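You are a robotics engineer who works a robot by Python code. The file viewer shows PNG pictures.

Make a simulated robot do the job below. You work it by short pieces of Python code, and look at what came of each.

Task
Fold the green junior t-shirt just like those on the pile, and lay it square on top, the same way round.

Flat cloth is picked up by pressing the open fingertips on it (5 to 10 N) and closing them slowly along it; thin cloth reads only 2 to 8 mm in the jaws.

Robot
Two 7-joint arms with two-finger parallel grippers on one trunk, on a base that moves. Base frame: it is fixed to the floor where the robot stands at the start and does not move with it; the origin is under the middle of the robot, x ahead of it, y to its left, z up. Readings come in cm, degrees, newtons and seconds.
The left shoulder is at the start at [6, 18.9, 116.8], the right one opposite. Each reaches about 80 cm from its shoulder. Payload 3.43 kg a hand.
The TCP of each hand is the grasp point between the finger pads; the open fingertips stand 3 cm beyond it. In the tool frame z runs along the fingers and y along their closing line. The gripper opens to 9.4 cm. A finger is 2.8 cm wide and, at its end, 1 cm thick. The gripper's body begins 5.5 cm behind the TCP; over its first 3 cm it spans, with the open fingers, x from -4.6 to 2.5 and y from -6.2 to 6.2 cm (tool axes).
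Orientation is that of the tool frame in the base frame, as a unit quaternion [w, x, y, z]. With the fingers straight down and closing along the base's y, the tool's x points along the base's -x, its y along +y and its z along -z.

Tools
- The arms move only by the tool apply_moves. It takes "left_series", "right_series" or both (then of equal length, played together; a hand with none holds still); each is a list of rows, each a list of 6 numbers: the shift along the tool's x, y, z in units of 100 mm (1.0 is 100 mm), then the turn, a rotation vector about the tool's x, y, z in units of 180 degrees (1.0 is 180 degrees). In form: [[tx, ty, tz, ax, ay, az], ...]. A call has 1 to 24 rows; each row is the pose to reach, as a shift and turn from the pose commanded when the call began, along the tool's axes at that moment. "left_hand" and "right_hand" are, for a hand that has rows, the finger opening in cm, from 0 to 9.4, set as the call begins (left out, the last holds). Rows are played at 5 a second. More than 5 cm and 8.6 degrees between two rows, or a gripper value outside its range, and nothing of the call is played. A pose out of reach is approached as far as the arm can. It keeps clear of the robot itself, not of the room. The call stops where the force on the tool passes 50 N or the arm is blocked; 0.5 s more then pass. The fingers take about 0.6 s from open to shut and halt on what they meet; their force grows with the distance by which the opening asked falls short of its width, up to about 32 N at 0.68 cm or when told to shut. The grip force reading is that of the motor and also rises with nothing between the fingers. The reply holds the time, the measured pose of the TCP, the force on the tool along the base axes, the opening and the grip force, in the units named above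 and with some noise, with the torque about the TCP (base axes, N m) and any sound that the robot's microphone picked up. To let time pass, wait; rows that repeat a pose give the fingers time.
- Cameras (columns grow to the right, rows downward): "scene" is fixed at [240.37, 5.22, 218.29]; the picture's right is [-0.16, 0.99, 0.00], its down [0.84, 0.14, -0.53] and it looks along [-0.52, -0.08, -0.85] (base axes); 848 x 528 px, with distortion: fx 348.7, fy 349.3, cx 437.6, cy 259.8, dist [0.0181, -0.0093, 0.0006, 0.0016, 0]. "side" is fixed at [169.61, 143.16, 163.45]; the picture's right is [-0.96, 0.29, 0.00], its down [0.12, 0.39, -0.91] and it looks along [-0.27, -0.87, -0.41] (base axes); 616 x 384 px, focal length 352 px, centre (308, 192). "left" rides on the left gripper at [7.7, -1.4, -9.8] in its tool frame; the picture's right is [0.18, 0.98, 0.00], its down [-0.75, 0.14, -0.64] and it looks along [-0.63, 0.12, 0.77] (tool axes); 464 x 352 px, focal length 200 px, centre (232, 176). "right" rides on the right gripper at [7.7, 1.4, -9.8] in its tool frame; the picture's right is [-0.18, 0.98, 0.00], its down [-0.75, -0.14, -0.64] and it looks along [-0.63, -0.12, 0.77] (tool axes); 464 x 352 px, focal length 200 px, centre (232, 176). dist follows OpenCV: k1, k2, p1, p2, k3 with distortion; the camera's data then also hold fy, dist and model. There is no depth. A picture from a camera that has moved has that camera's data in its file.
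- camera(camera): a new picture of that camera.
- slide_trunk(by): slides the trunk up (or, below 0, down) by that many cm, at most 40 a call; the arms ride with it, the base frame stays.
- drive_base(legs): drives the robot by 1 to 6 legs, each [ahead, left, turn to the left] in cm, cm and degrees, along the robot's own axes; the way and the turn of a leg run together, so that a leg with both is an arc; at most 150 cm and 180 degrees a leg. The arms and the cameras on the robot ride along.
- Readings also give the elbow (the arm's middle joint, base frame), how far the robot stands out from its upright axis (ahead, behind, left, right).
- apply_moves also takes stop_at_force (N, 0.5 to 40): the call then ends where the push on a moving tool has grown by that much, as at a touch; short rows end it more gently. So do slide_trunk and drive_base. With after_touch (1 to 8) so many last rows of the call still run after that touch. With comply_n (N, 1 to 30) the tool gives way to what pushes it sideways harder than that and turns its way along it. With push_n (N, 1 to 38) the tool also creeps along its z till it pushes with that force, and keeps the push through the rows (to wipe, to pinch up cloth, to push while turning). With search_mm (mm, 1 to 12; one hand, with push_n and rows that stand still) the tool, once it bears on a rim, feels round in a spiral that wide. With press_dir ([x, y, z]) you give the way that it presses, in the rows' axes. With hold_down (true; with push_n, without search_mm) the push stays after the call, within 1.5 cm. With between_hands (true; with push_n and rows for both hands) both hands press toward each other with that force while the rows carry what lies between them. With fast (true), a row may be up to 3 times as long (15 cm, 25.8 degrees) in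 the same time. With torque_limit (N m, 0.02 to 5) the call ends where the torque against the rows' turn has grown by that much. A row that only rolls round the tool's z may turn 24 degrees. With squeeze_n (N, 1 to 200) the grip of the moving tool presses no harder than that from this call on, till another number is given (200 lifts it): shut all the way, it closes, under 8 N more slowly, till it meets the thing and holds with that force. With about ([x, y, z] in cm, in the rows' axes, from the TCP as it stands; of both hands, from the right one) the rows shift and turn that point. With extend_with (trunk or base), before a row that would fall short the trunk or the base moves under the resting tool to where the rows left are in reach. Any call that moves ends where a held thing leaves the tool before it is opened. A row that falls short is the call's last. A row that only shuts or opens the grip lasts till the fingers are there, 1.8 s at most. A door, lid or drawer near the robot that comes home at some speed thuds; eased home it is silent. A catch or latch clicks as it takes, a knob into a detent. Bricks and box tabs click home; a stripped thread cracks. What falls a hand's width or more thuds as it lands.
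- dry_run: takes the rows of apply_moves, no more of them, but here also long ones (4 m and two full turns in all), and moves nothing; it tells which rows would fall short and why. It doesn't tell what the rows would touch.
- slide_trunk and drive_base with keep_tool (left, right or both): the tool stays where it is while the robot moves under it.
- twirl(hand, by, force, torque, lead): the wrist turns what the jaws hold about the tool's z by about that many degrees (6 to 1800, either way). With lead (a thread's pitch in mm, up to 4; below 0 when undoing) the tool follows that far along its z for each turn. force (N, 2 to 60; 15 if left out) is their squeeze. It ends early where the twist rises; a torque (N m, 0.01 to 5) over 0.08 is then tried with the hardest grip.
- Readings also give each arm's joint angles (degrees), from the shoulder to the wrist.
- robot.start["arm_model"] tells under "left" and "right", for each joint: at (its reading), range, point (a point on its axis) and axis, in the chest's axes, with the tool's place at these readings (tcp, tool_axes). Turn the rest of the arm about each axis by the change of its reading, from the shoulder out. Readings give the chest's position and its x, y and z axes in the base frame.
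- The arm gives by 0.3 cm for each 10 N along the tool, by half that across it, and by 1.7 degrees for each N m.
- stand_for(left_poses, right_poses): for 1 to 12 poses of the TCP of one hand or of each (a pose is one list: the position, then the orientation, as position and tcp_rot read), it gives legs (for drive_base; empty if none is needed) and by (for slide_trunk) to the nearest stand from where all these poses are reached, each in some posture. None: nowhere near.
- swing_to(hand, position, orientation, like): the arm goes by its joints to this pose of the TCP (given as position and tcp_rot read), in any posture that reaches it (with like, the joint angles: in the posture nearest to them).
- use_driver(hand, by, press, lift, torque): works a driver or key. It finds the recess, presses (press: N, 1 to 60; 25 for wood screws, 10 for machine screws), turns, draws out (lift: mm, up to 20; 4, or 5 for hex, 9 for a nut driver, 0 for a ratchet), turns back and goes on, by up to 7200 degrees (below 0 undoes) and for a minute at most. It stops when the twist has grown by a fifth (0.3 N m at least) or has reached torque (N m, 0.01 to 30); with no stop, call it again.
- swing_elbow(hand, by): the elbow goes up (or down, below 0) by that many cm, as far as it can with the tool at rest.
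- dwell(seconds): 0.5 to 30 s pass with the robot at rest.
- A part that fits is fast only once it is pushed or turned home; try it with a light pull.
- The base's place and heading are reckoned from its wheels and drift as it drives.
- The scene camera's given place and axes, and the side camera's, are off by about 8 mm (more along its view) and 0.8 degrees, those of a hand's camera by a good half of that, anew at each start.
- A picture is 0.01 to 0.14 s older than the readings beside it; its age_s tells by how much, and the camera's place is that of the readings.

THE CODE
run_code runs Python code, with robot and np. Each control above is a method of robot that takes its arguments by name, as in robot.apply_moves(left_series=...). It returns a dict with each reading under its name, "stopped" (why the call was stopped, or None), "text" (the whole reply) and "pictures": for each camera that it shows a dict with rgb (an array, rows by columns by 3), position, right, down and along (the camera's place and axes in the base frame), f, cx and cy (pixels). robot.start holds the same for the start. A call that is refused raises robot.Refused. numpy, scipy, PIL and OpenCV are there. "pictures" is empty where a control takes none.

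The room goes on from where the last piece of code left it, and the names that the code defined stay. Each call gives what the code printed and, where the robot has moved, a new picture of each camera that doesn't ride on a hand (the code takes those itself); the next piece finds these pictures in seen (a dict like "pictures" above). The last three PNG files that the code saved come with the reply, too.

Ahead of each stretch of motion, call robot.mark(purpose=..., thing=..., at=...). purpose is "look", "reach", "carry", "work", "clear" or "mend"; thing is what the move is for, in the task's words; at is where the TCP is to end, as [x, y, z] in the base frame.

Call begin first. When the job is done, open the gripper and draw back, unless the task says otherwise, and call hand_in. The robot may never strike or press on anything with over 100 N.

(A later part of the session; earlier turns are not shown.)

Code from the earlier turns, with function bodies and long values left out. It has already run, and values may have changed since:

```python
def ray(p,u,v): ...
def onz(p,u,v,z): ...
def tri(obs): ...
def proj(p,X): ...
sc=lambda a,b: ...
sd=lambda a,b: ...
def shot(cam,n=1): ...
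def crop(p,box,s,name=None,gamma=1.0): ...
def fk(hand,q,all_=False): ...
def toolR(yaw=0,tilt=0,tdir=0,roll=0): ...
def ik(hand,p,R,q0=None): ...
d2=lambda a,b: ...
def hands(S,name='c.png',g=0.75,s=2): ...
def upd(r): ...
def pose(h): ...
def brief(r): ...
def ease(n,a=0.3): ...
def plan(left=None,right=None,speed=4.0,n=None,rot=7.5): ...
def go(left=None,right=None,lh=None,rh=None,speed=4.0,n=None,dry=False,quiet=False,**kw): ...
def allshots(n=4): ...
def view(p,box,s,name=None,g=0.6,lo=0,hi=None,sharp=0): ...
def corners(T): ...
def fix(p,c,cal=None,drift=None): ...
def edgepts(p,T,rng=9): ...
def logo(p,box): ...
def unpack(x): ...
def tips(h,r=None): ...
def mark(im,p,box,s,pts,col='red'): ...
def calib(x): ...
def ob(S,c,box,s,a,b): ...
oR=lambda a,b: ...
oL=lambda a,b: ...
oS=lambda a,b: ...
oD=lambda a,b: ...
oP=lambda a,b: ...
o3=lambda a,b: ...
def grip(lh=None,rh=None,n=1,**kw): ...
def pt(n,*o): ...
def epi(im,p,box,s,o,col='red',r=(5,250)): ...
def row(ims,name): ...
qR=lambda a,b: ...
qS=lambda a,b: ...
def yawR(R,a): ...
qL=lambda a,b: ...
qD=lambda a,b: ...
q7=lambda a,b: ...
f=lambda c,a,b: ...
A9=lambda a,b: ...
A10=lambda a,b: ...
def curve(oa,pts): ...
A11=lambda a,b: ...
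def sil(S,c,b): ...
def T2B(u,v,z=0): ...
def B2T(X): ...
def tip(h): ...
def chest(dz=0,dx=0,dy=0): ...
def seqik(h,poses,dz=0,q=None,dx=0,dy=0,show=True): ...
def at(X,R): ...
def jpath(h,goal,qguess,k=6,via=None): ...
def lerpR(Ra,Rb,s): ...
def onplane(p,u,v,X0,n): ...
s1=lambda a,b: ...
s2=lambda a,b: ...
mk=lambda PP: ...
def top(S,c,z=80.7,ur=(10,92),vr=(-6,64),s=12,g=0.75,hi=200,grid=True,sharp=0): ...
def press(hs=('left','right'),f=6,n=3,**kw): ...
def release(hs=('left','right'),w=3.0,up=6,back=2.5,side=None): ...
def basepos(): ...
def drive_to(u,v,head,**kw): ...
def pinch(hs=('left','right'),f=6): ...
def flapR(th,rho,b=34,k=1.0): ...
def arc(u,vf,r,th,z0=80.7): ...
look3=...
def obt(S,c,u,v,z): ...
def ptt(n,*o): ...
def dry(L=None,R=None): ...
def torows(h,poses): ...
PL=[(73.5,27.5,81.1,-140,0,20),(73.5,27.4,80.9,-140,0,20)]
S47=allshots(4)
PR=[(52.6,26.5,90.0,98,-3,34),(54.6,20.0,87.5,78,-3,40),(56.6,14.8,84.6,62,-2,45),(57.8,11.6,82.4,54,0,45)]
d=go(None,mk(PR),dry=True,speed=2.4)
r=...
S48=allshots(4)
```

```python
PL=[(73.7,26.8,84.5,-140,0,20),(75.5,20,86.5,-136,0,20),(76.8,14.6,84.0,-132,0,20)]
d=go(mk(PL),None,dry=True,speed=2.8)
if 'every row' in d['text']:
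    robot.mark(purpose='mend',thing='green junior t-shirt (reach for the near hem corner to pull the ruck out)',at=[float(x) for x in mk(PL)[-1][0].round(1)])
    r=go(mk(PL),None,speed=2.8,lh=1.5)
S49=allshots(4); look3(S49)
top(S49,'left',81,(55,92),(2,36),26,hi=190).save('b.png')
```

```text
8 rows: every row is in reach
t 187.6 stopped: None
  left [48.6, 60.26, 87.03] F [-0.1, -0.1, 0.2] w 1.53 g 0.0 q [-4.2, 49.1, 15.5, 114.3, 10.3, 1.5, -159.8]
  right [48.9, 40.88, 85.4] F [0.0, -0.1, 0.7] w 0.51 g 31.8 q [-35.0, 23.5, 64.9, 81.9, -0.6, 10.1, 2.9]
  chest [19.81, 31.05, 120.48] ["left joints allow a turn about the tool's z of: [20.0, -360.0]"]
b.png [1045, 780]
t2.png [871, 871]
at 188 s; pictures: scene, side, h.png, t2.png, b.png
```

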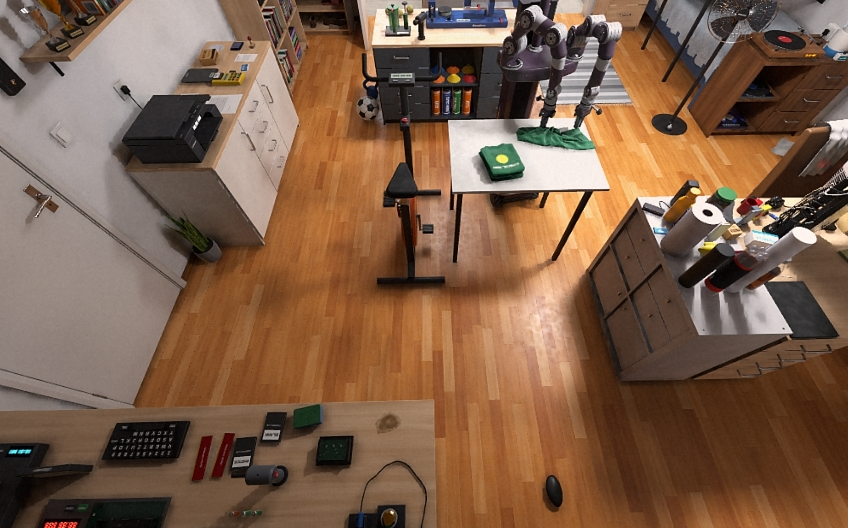

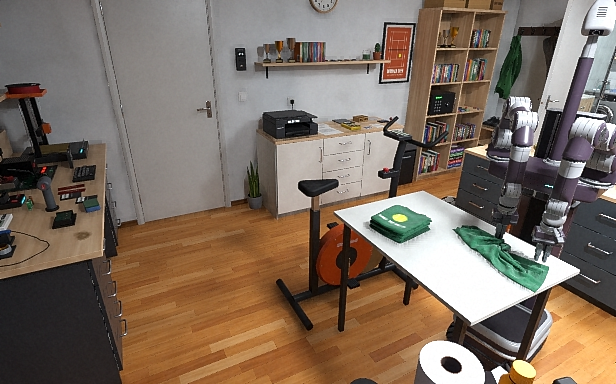

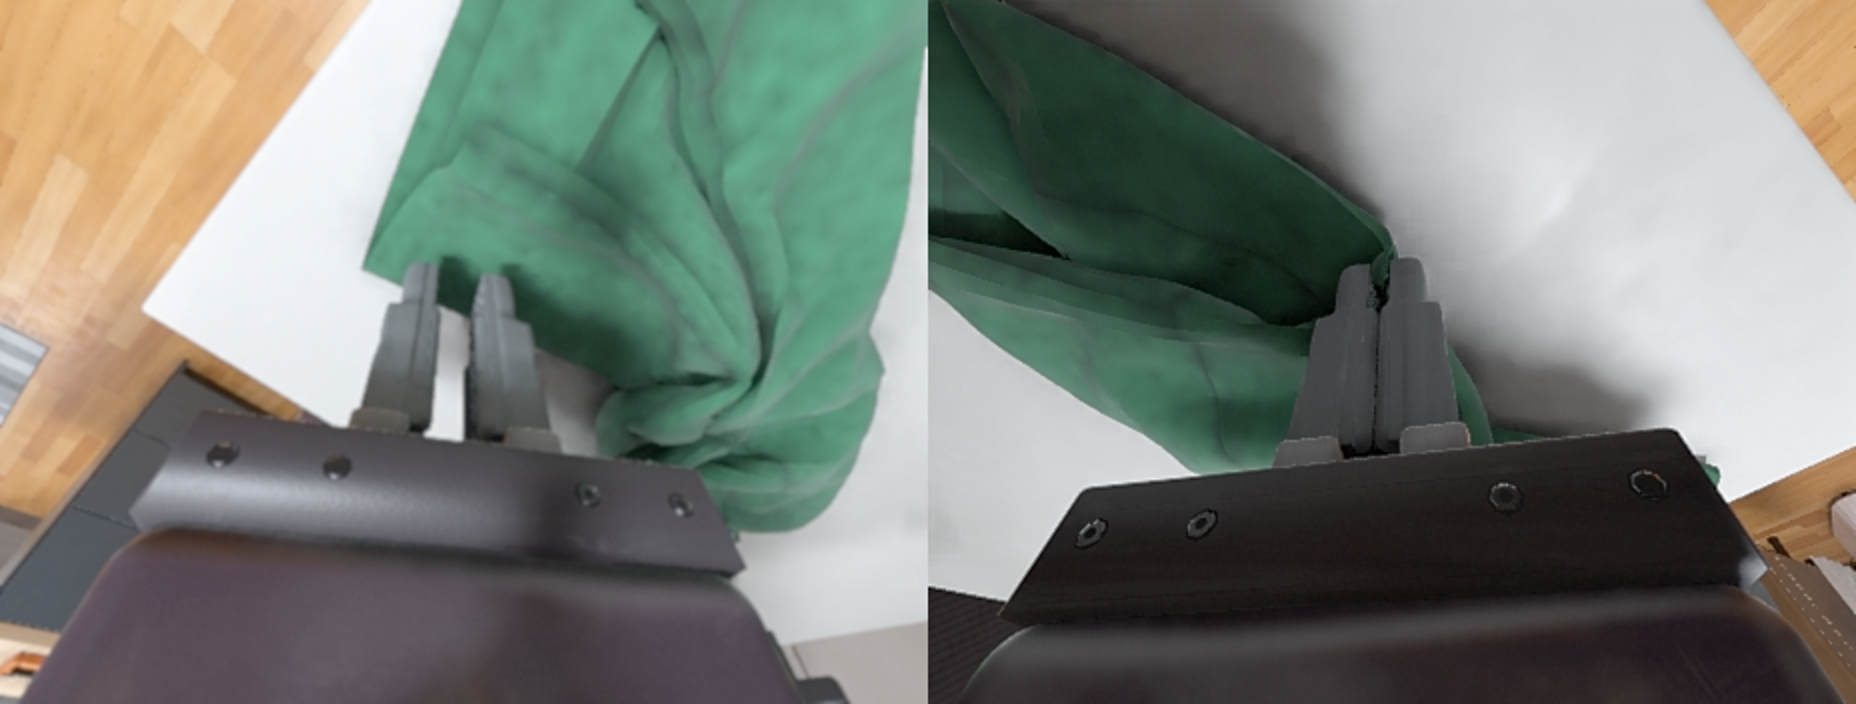

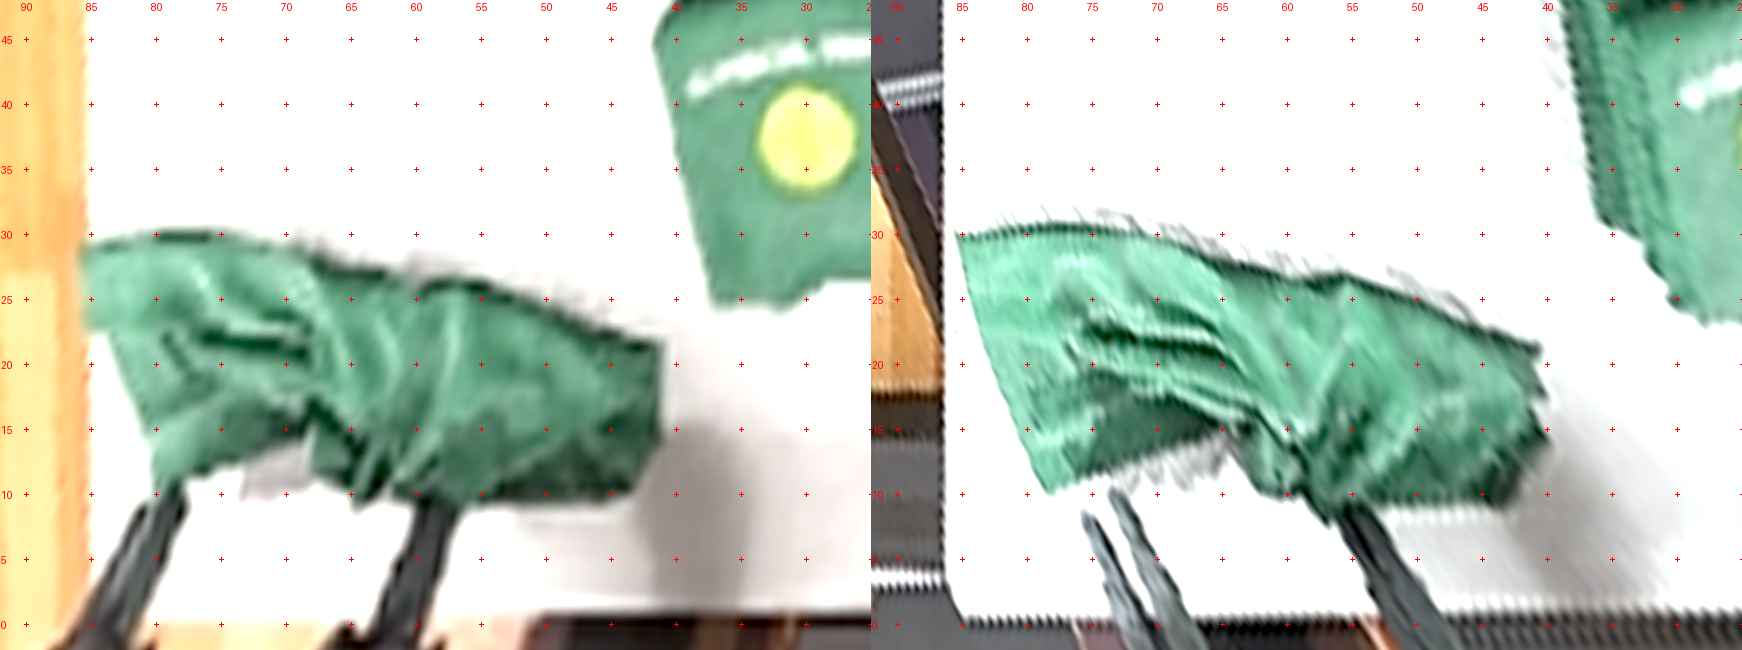

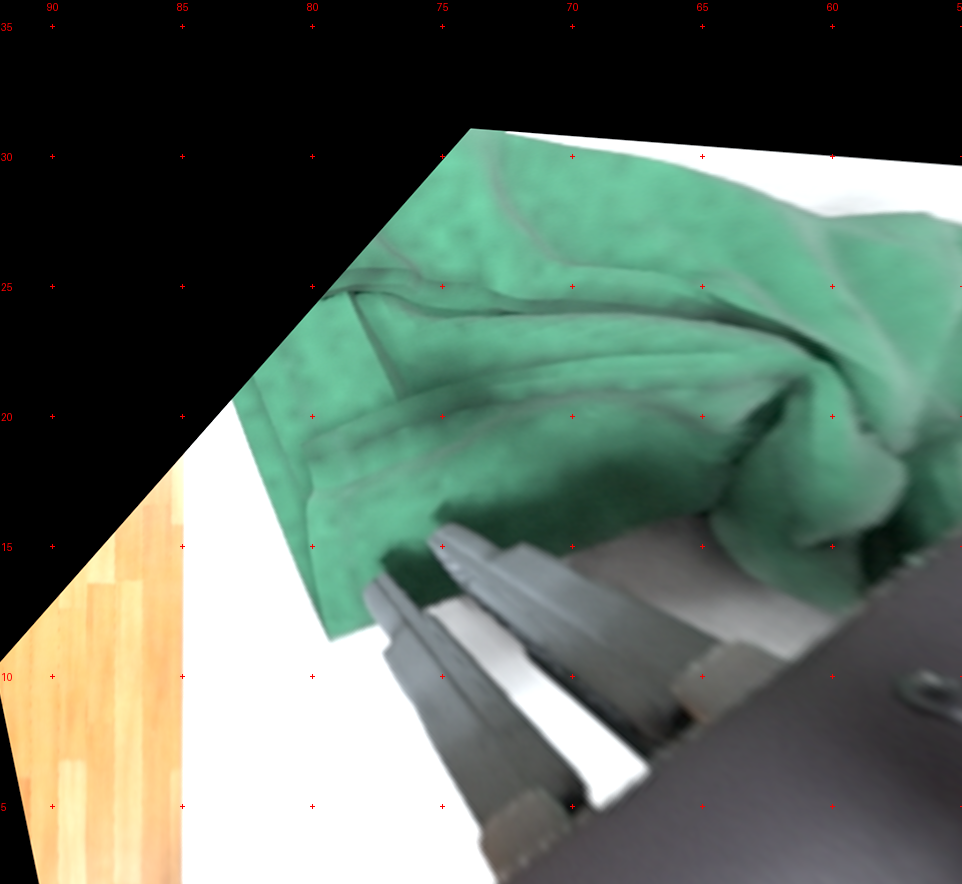

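```python
robot.mark(purpose='mend',thing='green junior t-shirt (pull the ruck out of the near edge)',at=[float(x) for x in T2B(80.6,14.8,83.7).round(1)])
r=go(mk([(77.0,14.6,81.0,-130,0,20)]),None,speed=1.8,quiet=True)
r=press(('left',),3,7)
z=tip('left')[2]
PL=[(78.8,14.5,z,-133,0,20),(80.6,14.8,z,-136,0,20)]
PR=[(55.5,12.8,82.2,56,0,45),(53.2,13.8,82.0,58,0,45)]
d=go(mk(PL),mk(PR),dry=True,speed=1.0)
if 'every row' in d['text']:
    r=go(mk(PL),mk(PR),speed=1.0)
S50=allshots(4); look3(S50)
```

```text
t 190.2 stopped: None
  left [48.5, 60.22, 83.87] F [0.1, -0.4, 1.9] w 1.53 g 0.0 q [-4.3, 48.7, 27.2, 104.3, 7.7, -0.4, -155.3]
  right [48.9, 40.88, 85.39] F [-0.1, 0.1, 0.7] w 0.51 g 32.0 q [-35.0, 23.5, 64.9, 81.9, -0.6, 10.1, 2.9]
  chest [19.81, 31.04, 120.48] ["left joints allow a turn about the tool's z of: [180.0, -360.0]"]
  tips [('left', array([76.9, 14.5]), np.float64(80.87))]
6 rows: every row is in reach
t 191.9 stopped: None
  left [48.17, 63.91, 83.74] F [0.3, -0.5, 1.6] w 1.53 g 0.0 q [2.0, 53.6, 21.9, 104.2, 1.5, 0.3, -161.2]
  right [51.93, 36.67, 84.91] F [-0.7, 0.8, 0.4] w 0.51 g 31.5 q [-25.3, 22.2, 70.4, 79.8, 0.1, 7.5, -10.8]
  chest [19.81, 31.04, 121.3] ["left joints allow a turn about the tool's z of: [170.0, -360.0]", "right joints allow a turn about the tool's z of: [340.0, -320.0]"]
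b.png [1045, 780]
t2.png [871, 871]
at 192 s; pictures: scene, side, h.png, b.png, t2.png
```

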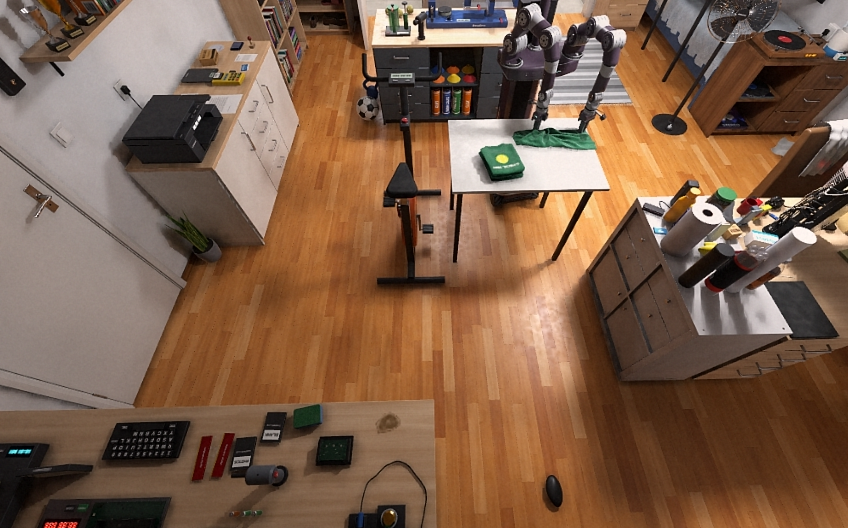

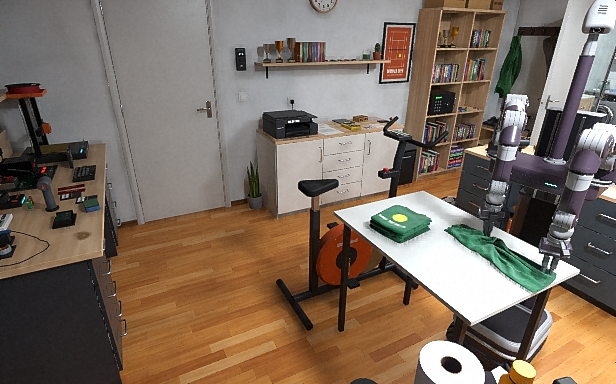

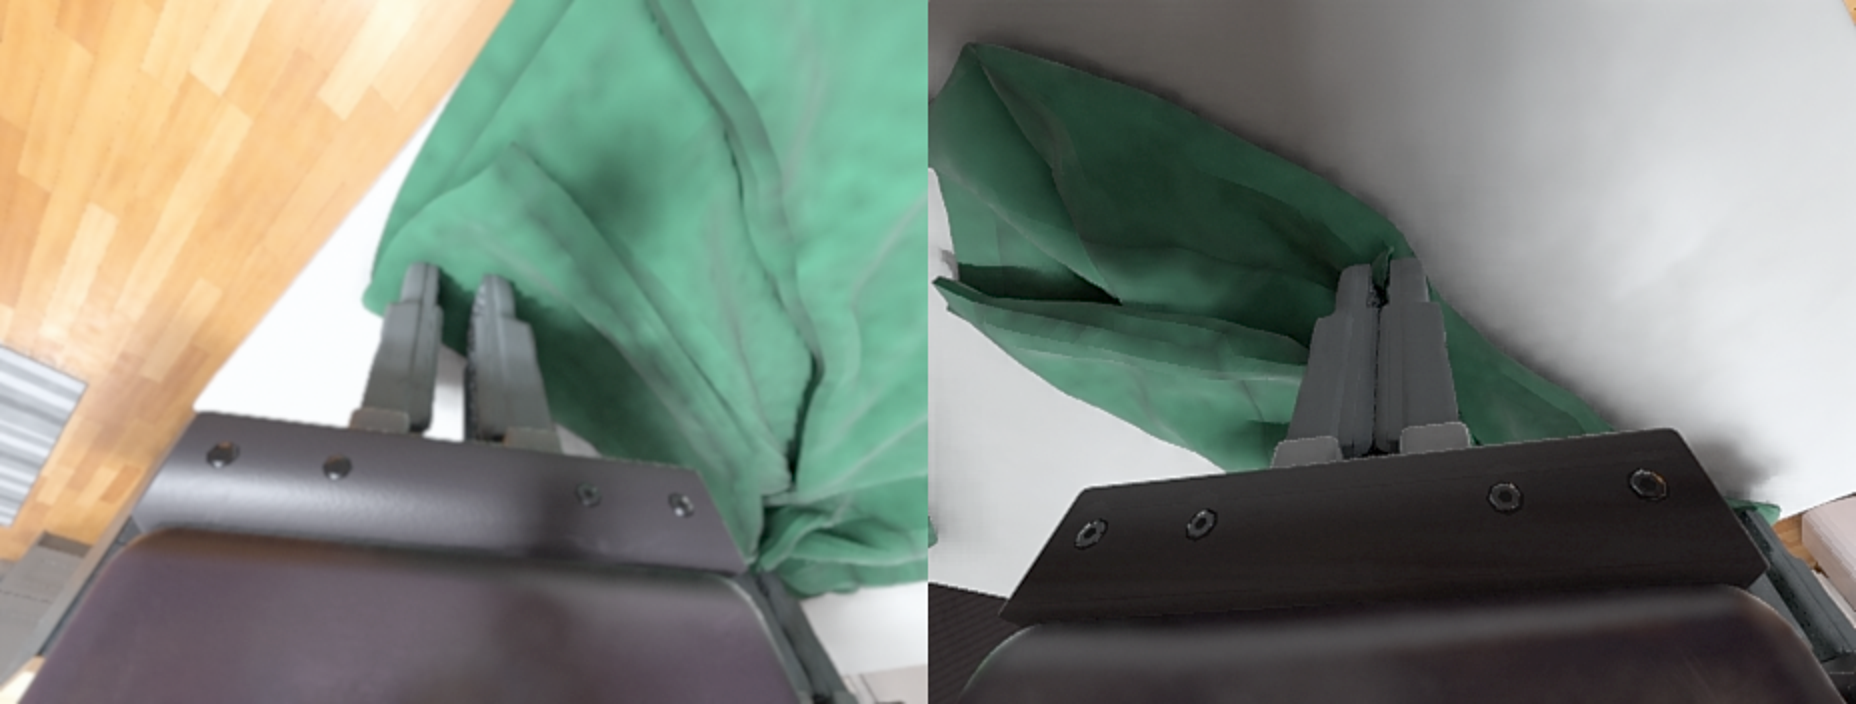

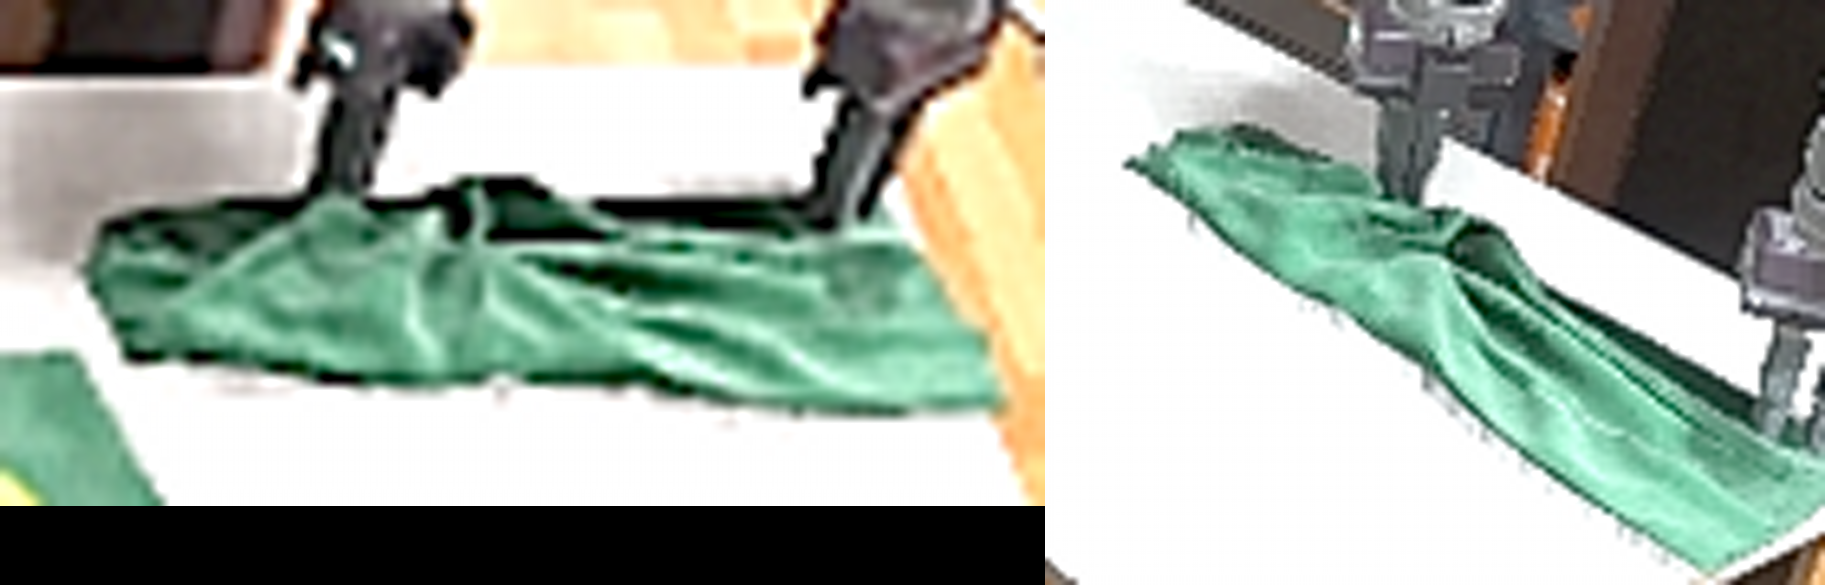

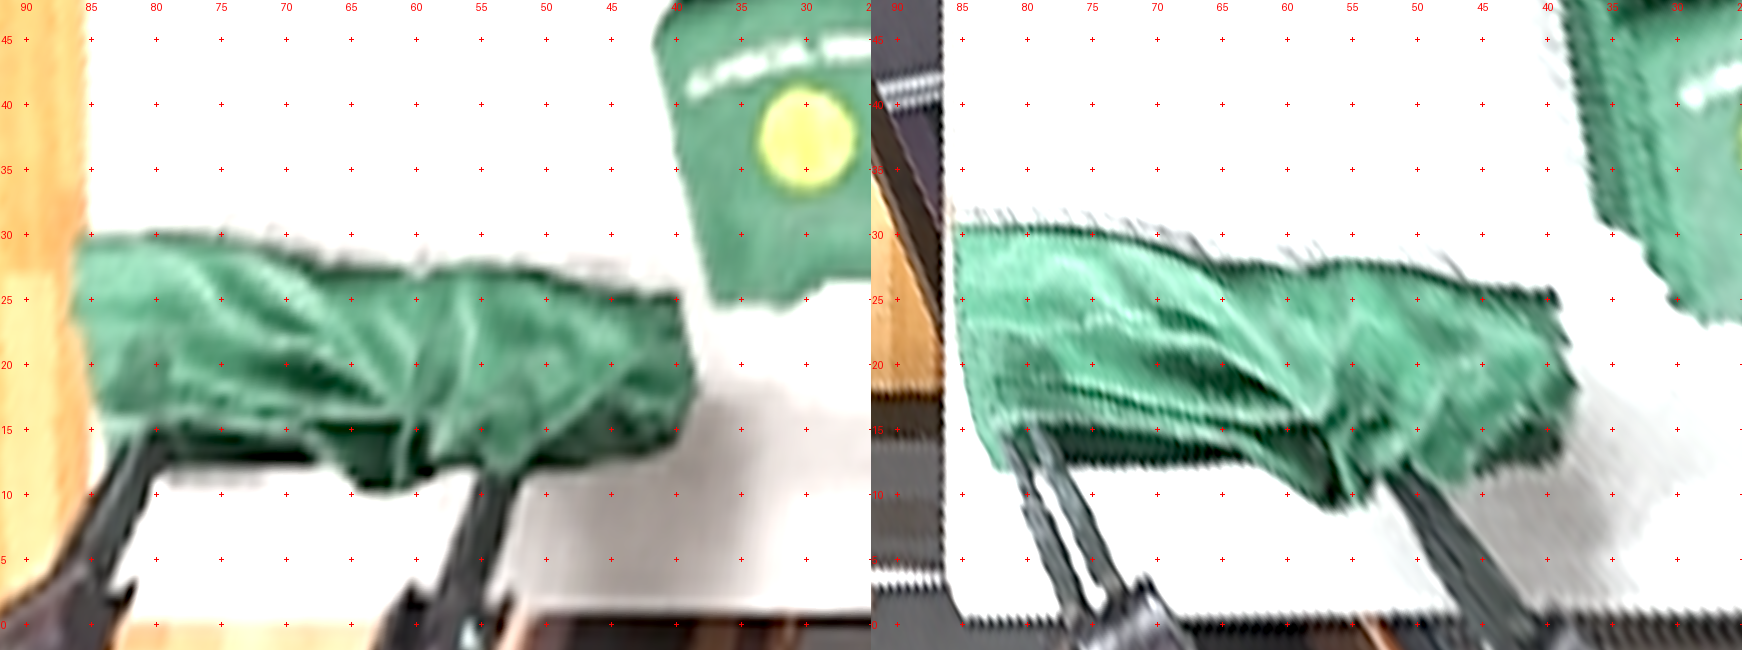

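```python
robot.mark(purpose='mend',thing='green junior t-shirt (free the near flap from the pinch)',at=[float(x) for x in pose('right')[0].round(1)])
r=grip(rh=3.0,n=2)
S51=allshots(4)
view(S51['right'],(0,0,400,240),4.6,'a.png',g=0.55,hi=160,sharp=0.5)
i1=view(S51['scene'],(505,112,600,158),11,None,g=0.7,hi=200,sharp=0.8); i2=view(S51['side'],(432,205,552,295),6.5,None,g=0.7,hi=200)
row([i1,i2],'b.png')
```

```text
t 197.4 stopped: None
  left [48.14, 63.91, 83.78] F [0.1, -0.4, 1.7] w 1.53 g 0.0 q [2.1, 53.4, 22.0, 104.4, 1.5, 0.2, -161.2]
  right [51.91, 36.63, 84.96] F [-0.3, 0.1, 0.6] w 3.03 g 0.1 q [-25.2, 21.9, 70.5, 80.1, 0.3, 7.4, -11.0]
  chest [19.81, 31.03, 121.25] ["right joints allow a turn about the tool's z of: [340.0, -320.0]"]
b.png [1045, 780]
at 197 s; pictures: scene, side, a.png, b.png
```

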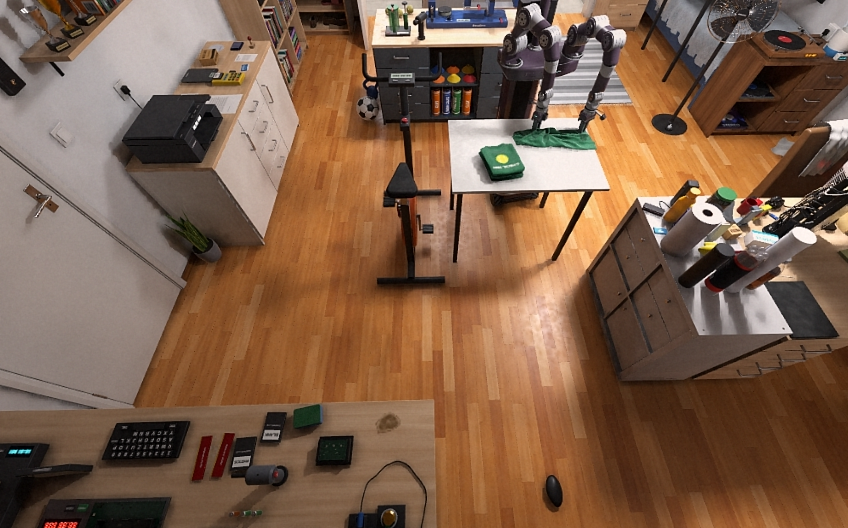

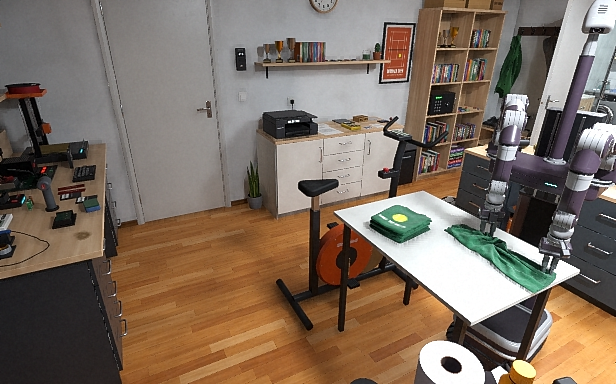

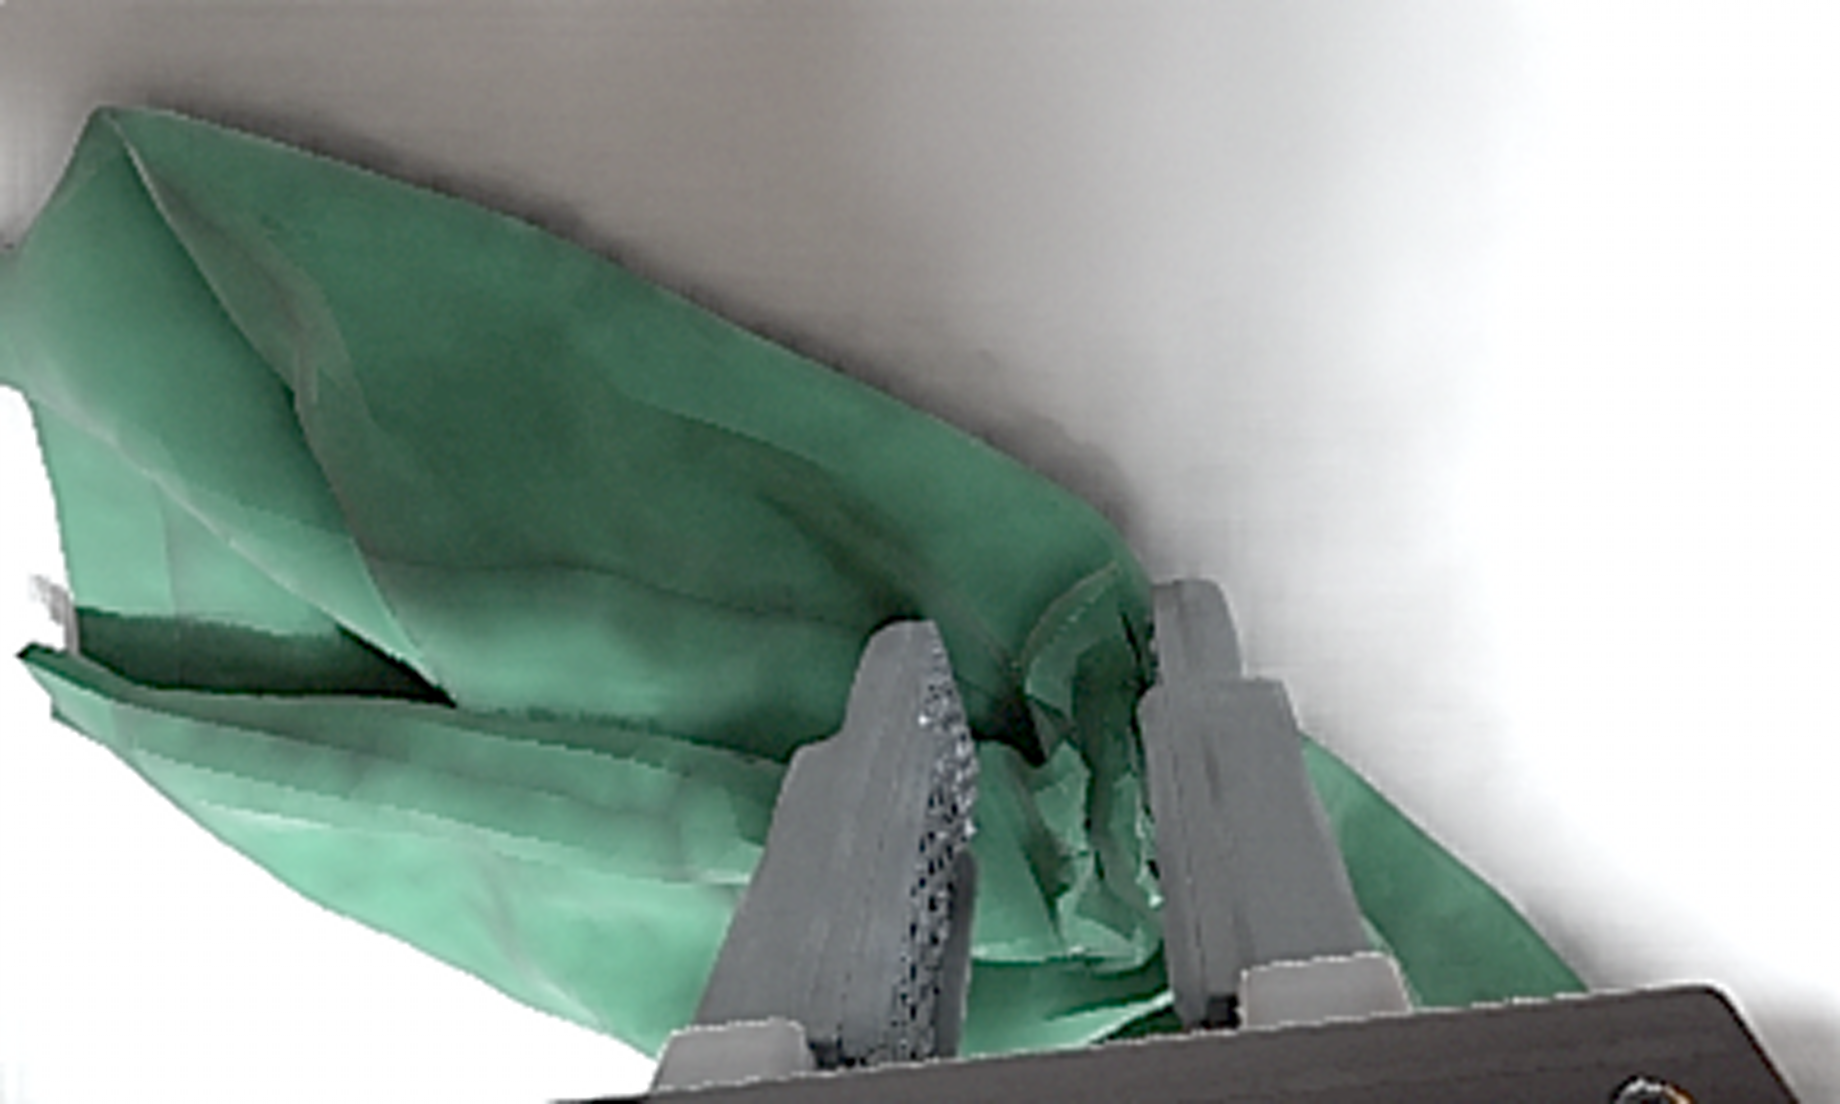

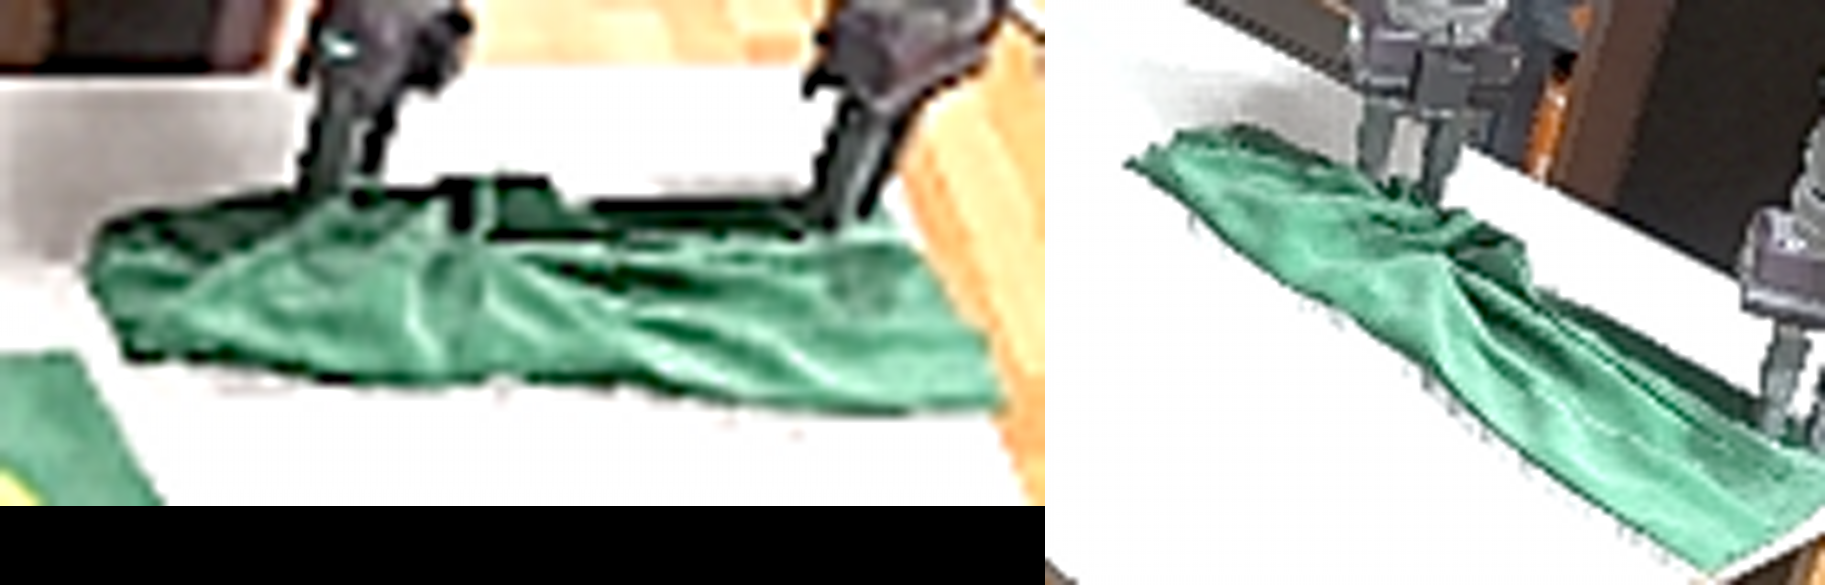

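```python
robot.mark(purpose='mend',thing='green junior t-shirt (take the far cuff alone)',at=[float(x) for x in T2B(53.0,16,89.5).round(1)])
r=go(None,mk([(53.7,13.7,82.7,58,0,45)]),n=2,quiet=True)
r=grip(rh=0,n=1,squeeze_n=30)
if r['right_width']>0.1:
    r=go(None,mk([(53.3,16.0,86.5,66,0,45)]),speed=1.8)
S52=allshots(4)
view(S52['right'],(0,0,464,260),4,'a.png',g=0.55,hi=160,sharp=0.5)
i1=view(S52['scene'],(505,112,600,158),11,None,g=0.7,hi=200,sharp=0.8); i2=view(S52['side'],(432,205,552,295),6.5,None,g=0.7,hi=200)
row([i1,i2],'b.png')
```

```text
t 199.7 stopped: None
  left [48.14, 63.91, 83.78] F [0.2, -0.4, 1.8] w 1.53 g 0.0 q [2.1, 53.2, 22.4, 104.2, 1.8, 0.3, -161.5]
  right [51.74, 37.29, 85.72] F [-0.5, 0.1, 0.5] w 0.45 g 31.9 q [-26.5, 20.8, 69.8, 80.8, -1.4, 8.4, -8.6]
  chest [19.81, 31.04, 121.25] ["right joints allow a turn about the tool's z of: [180.0, -320.0]"]
t 200.7 stopped: None
  left [48.14, 63.9, 83.78] F [0.2, -0.3, 1.7] w 1.53 g 0.0 q [2.1, 53.0, 22.6, 104.0, 1.9, 0.3, -161.7]
  right [54.1, 37.16, 89.49] F [-0.6, 0.1, 0.4] w 0.45 g 31.9 q [-22.9, 15.6, 66.1, 84.1, 0.1, 14.0, -21.5]
  chest [19.82, 31.03, 121.25] ["right joints allow a turn about the tool's z of: [190.0, -150.0]"]
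b.png [1045, 780]
at 201 s; pictures: scene, side, a.png, b.png
```

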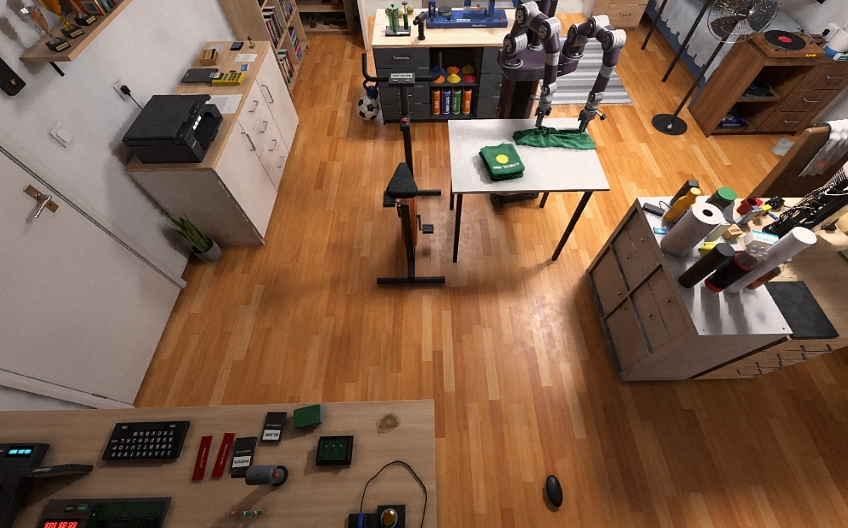

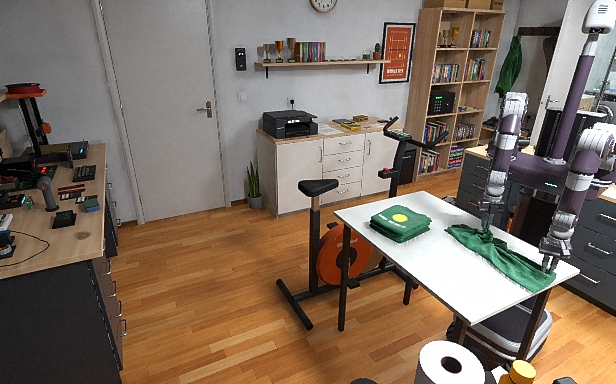

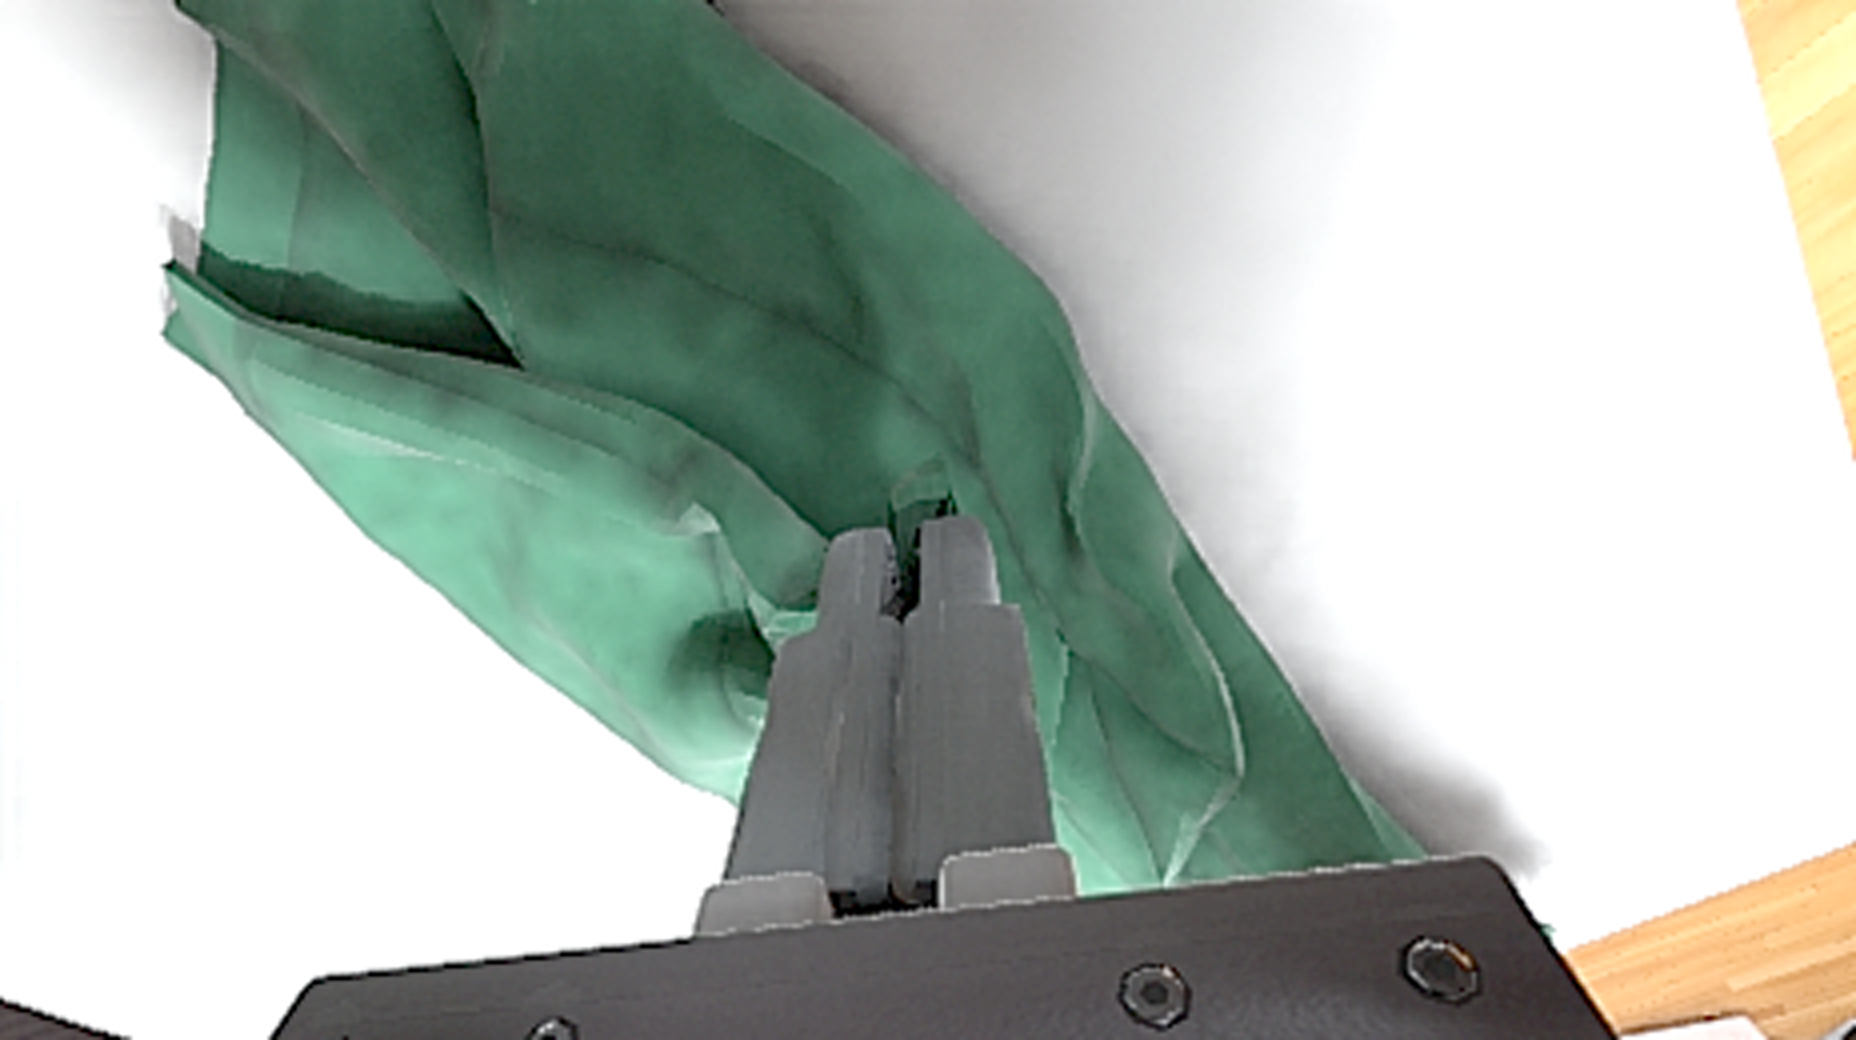

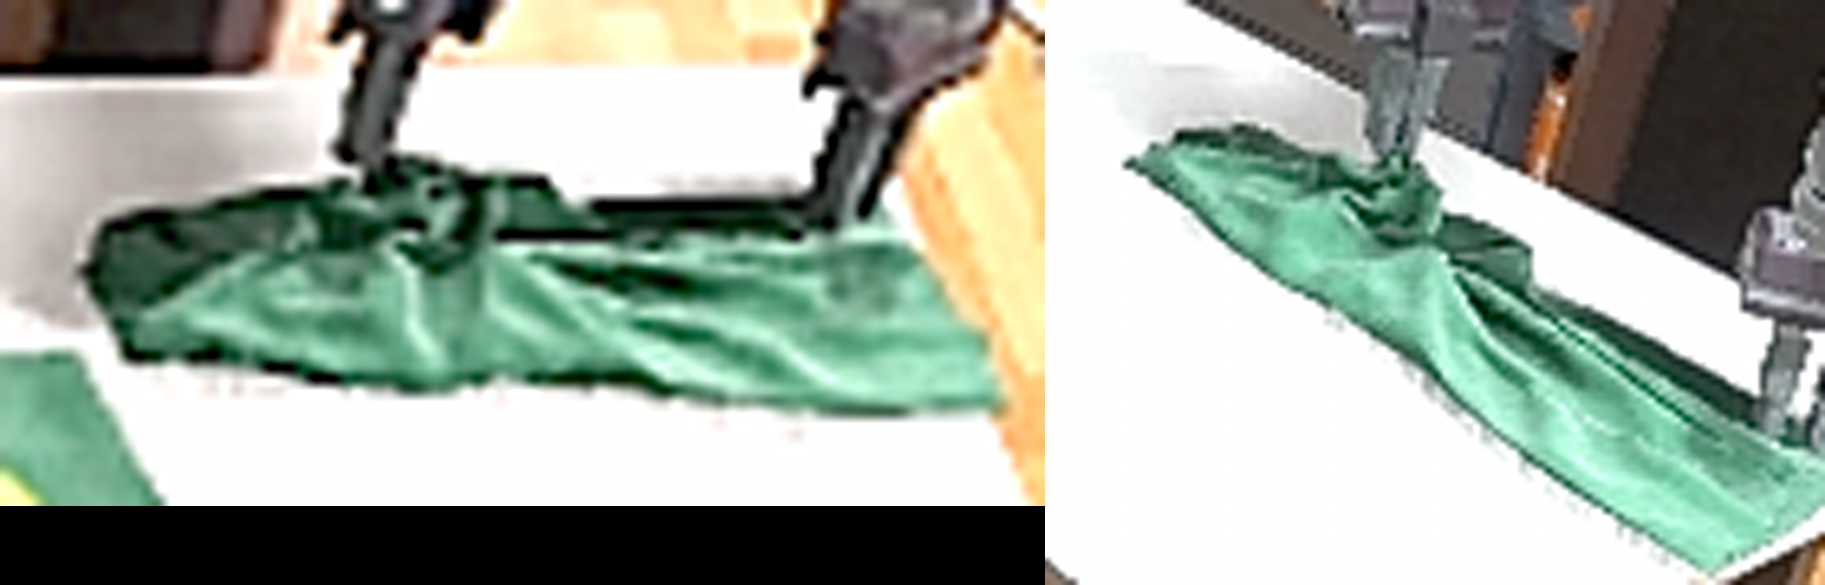

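```python
PR=[(52.8,20.5,90.5,80,-3,40),(52.0,28,92.5,100,-3,34),(51.3,35.5,90,118,2,30),(51.0,41.0,84.5,130,4,28)]
d=go(None,mk(PR),dry=True,speed=2.8)
if 'every row' in d['text']:
    robot.mark(purpose='mend',thing='green junior t-shirt (open the far flap again)',at=[float(x) for x in mk(PR)[-1][0].round(1)])
    r=go(None,mk(PR),speed=2.8)
S53=allshots(4); look3(S53)
```

```text
13 rows: every row is in reach
t 203.8 stopped: None
  left [48.14, 63.89, 83.78] F [0.1, -0.2, 1.7] w 1.53 g 0.1 q [2.1, 52.5, 23.5, 103.7, 2.6, 0.3, -162.3]
  right [78.94, 39.23, 87.35] F [-0.3, -0.2, 0.6] w 0.42 g 32.1 q [-5.1, 59.5, 34.5, 41.5, -0.2, 40.6, -103.2]
  chest [19.9, 31.06, 121.25] ["right joints allow a turn about the tool's z of: [270.0, -60.0]"]
b.png [1045, 780]
t2.png [871, 871]
at 204 s; pictures: scene, side, h.png, b.png, t2.png
```

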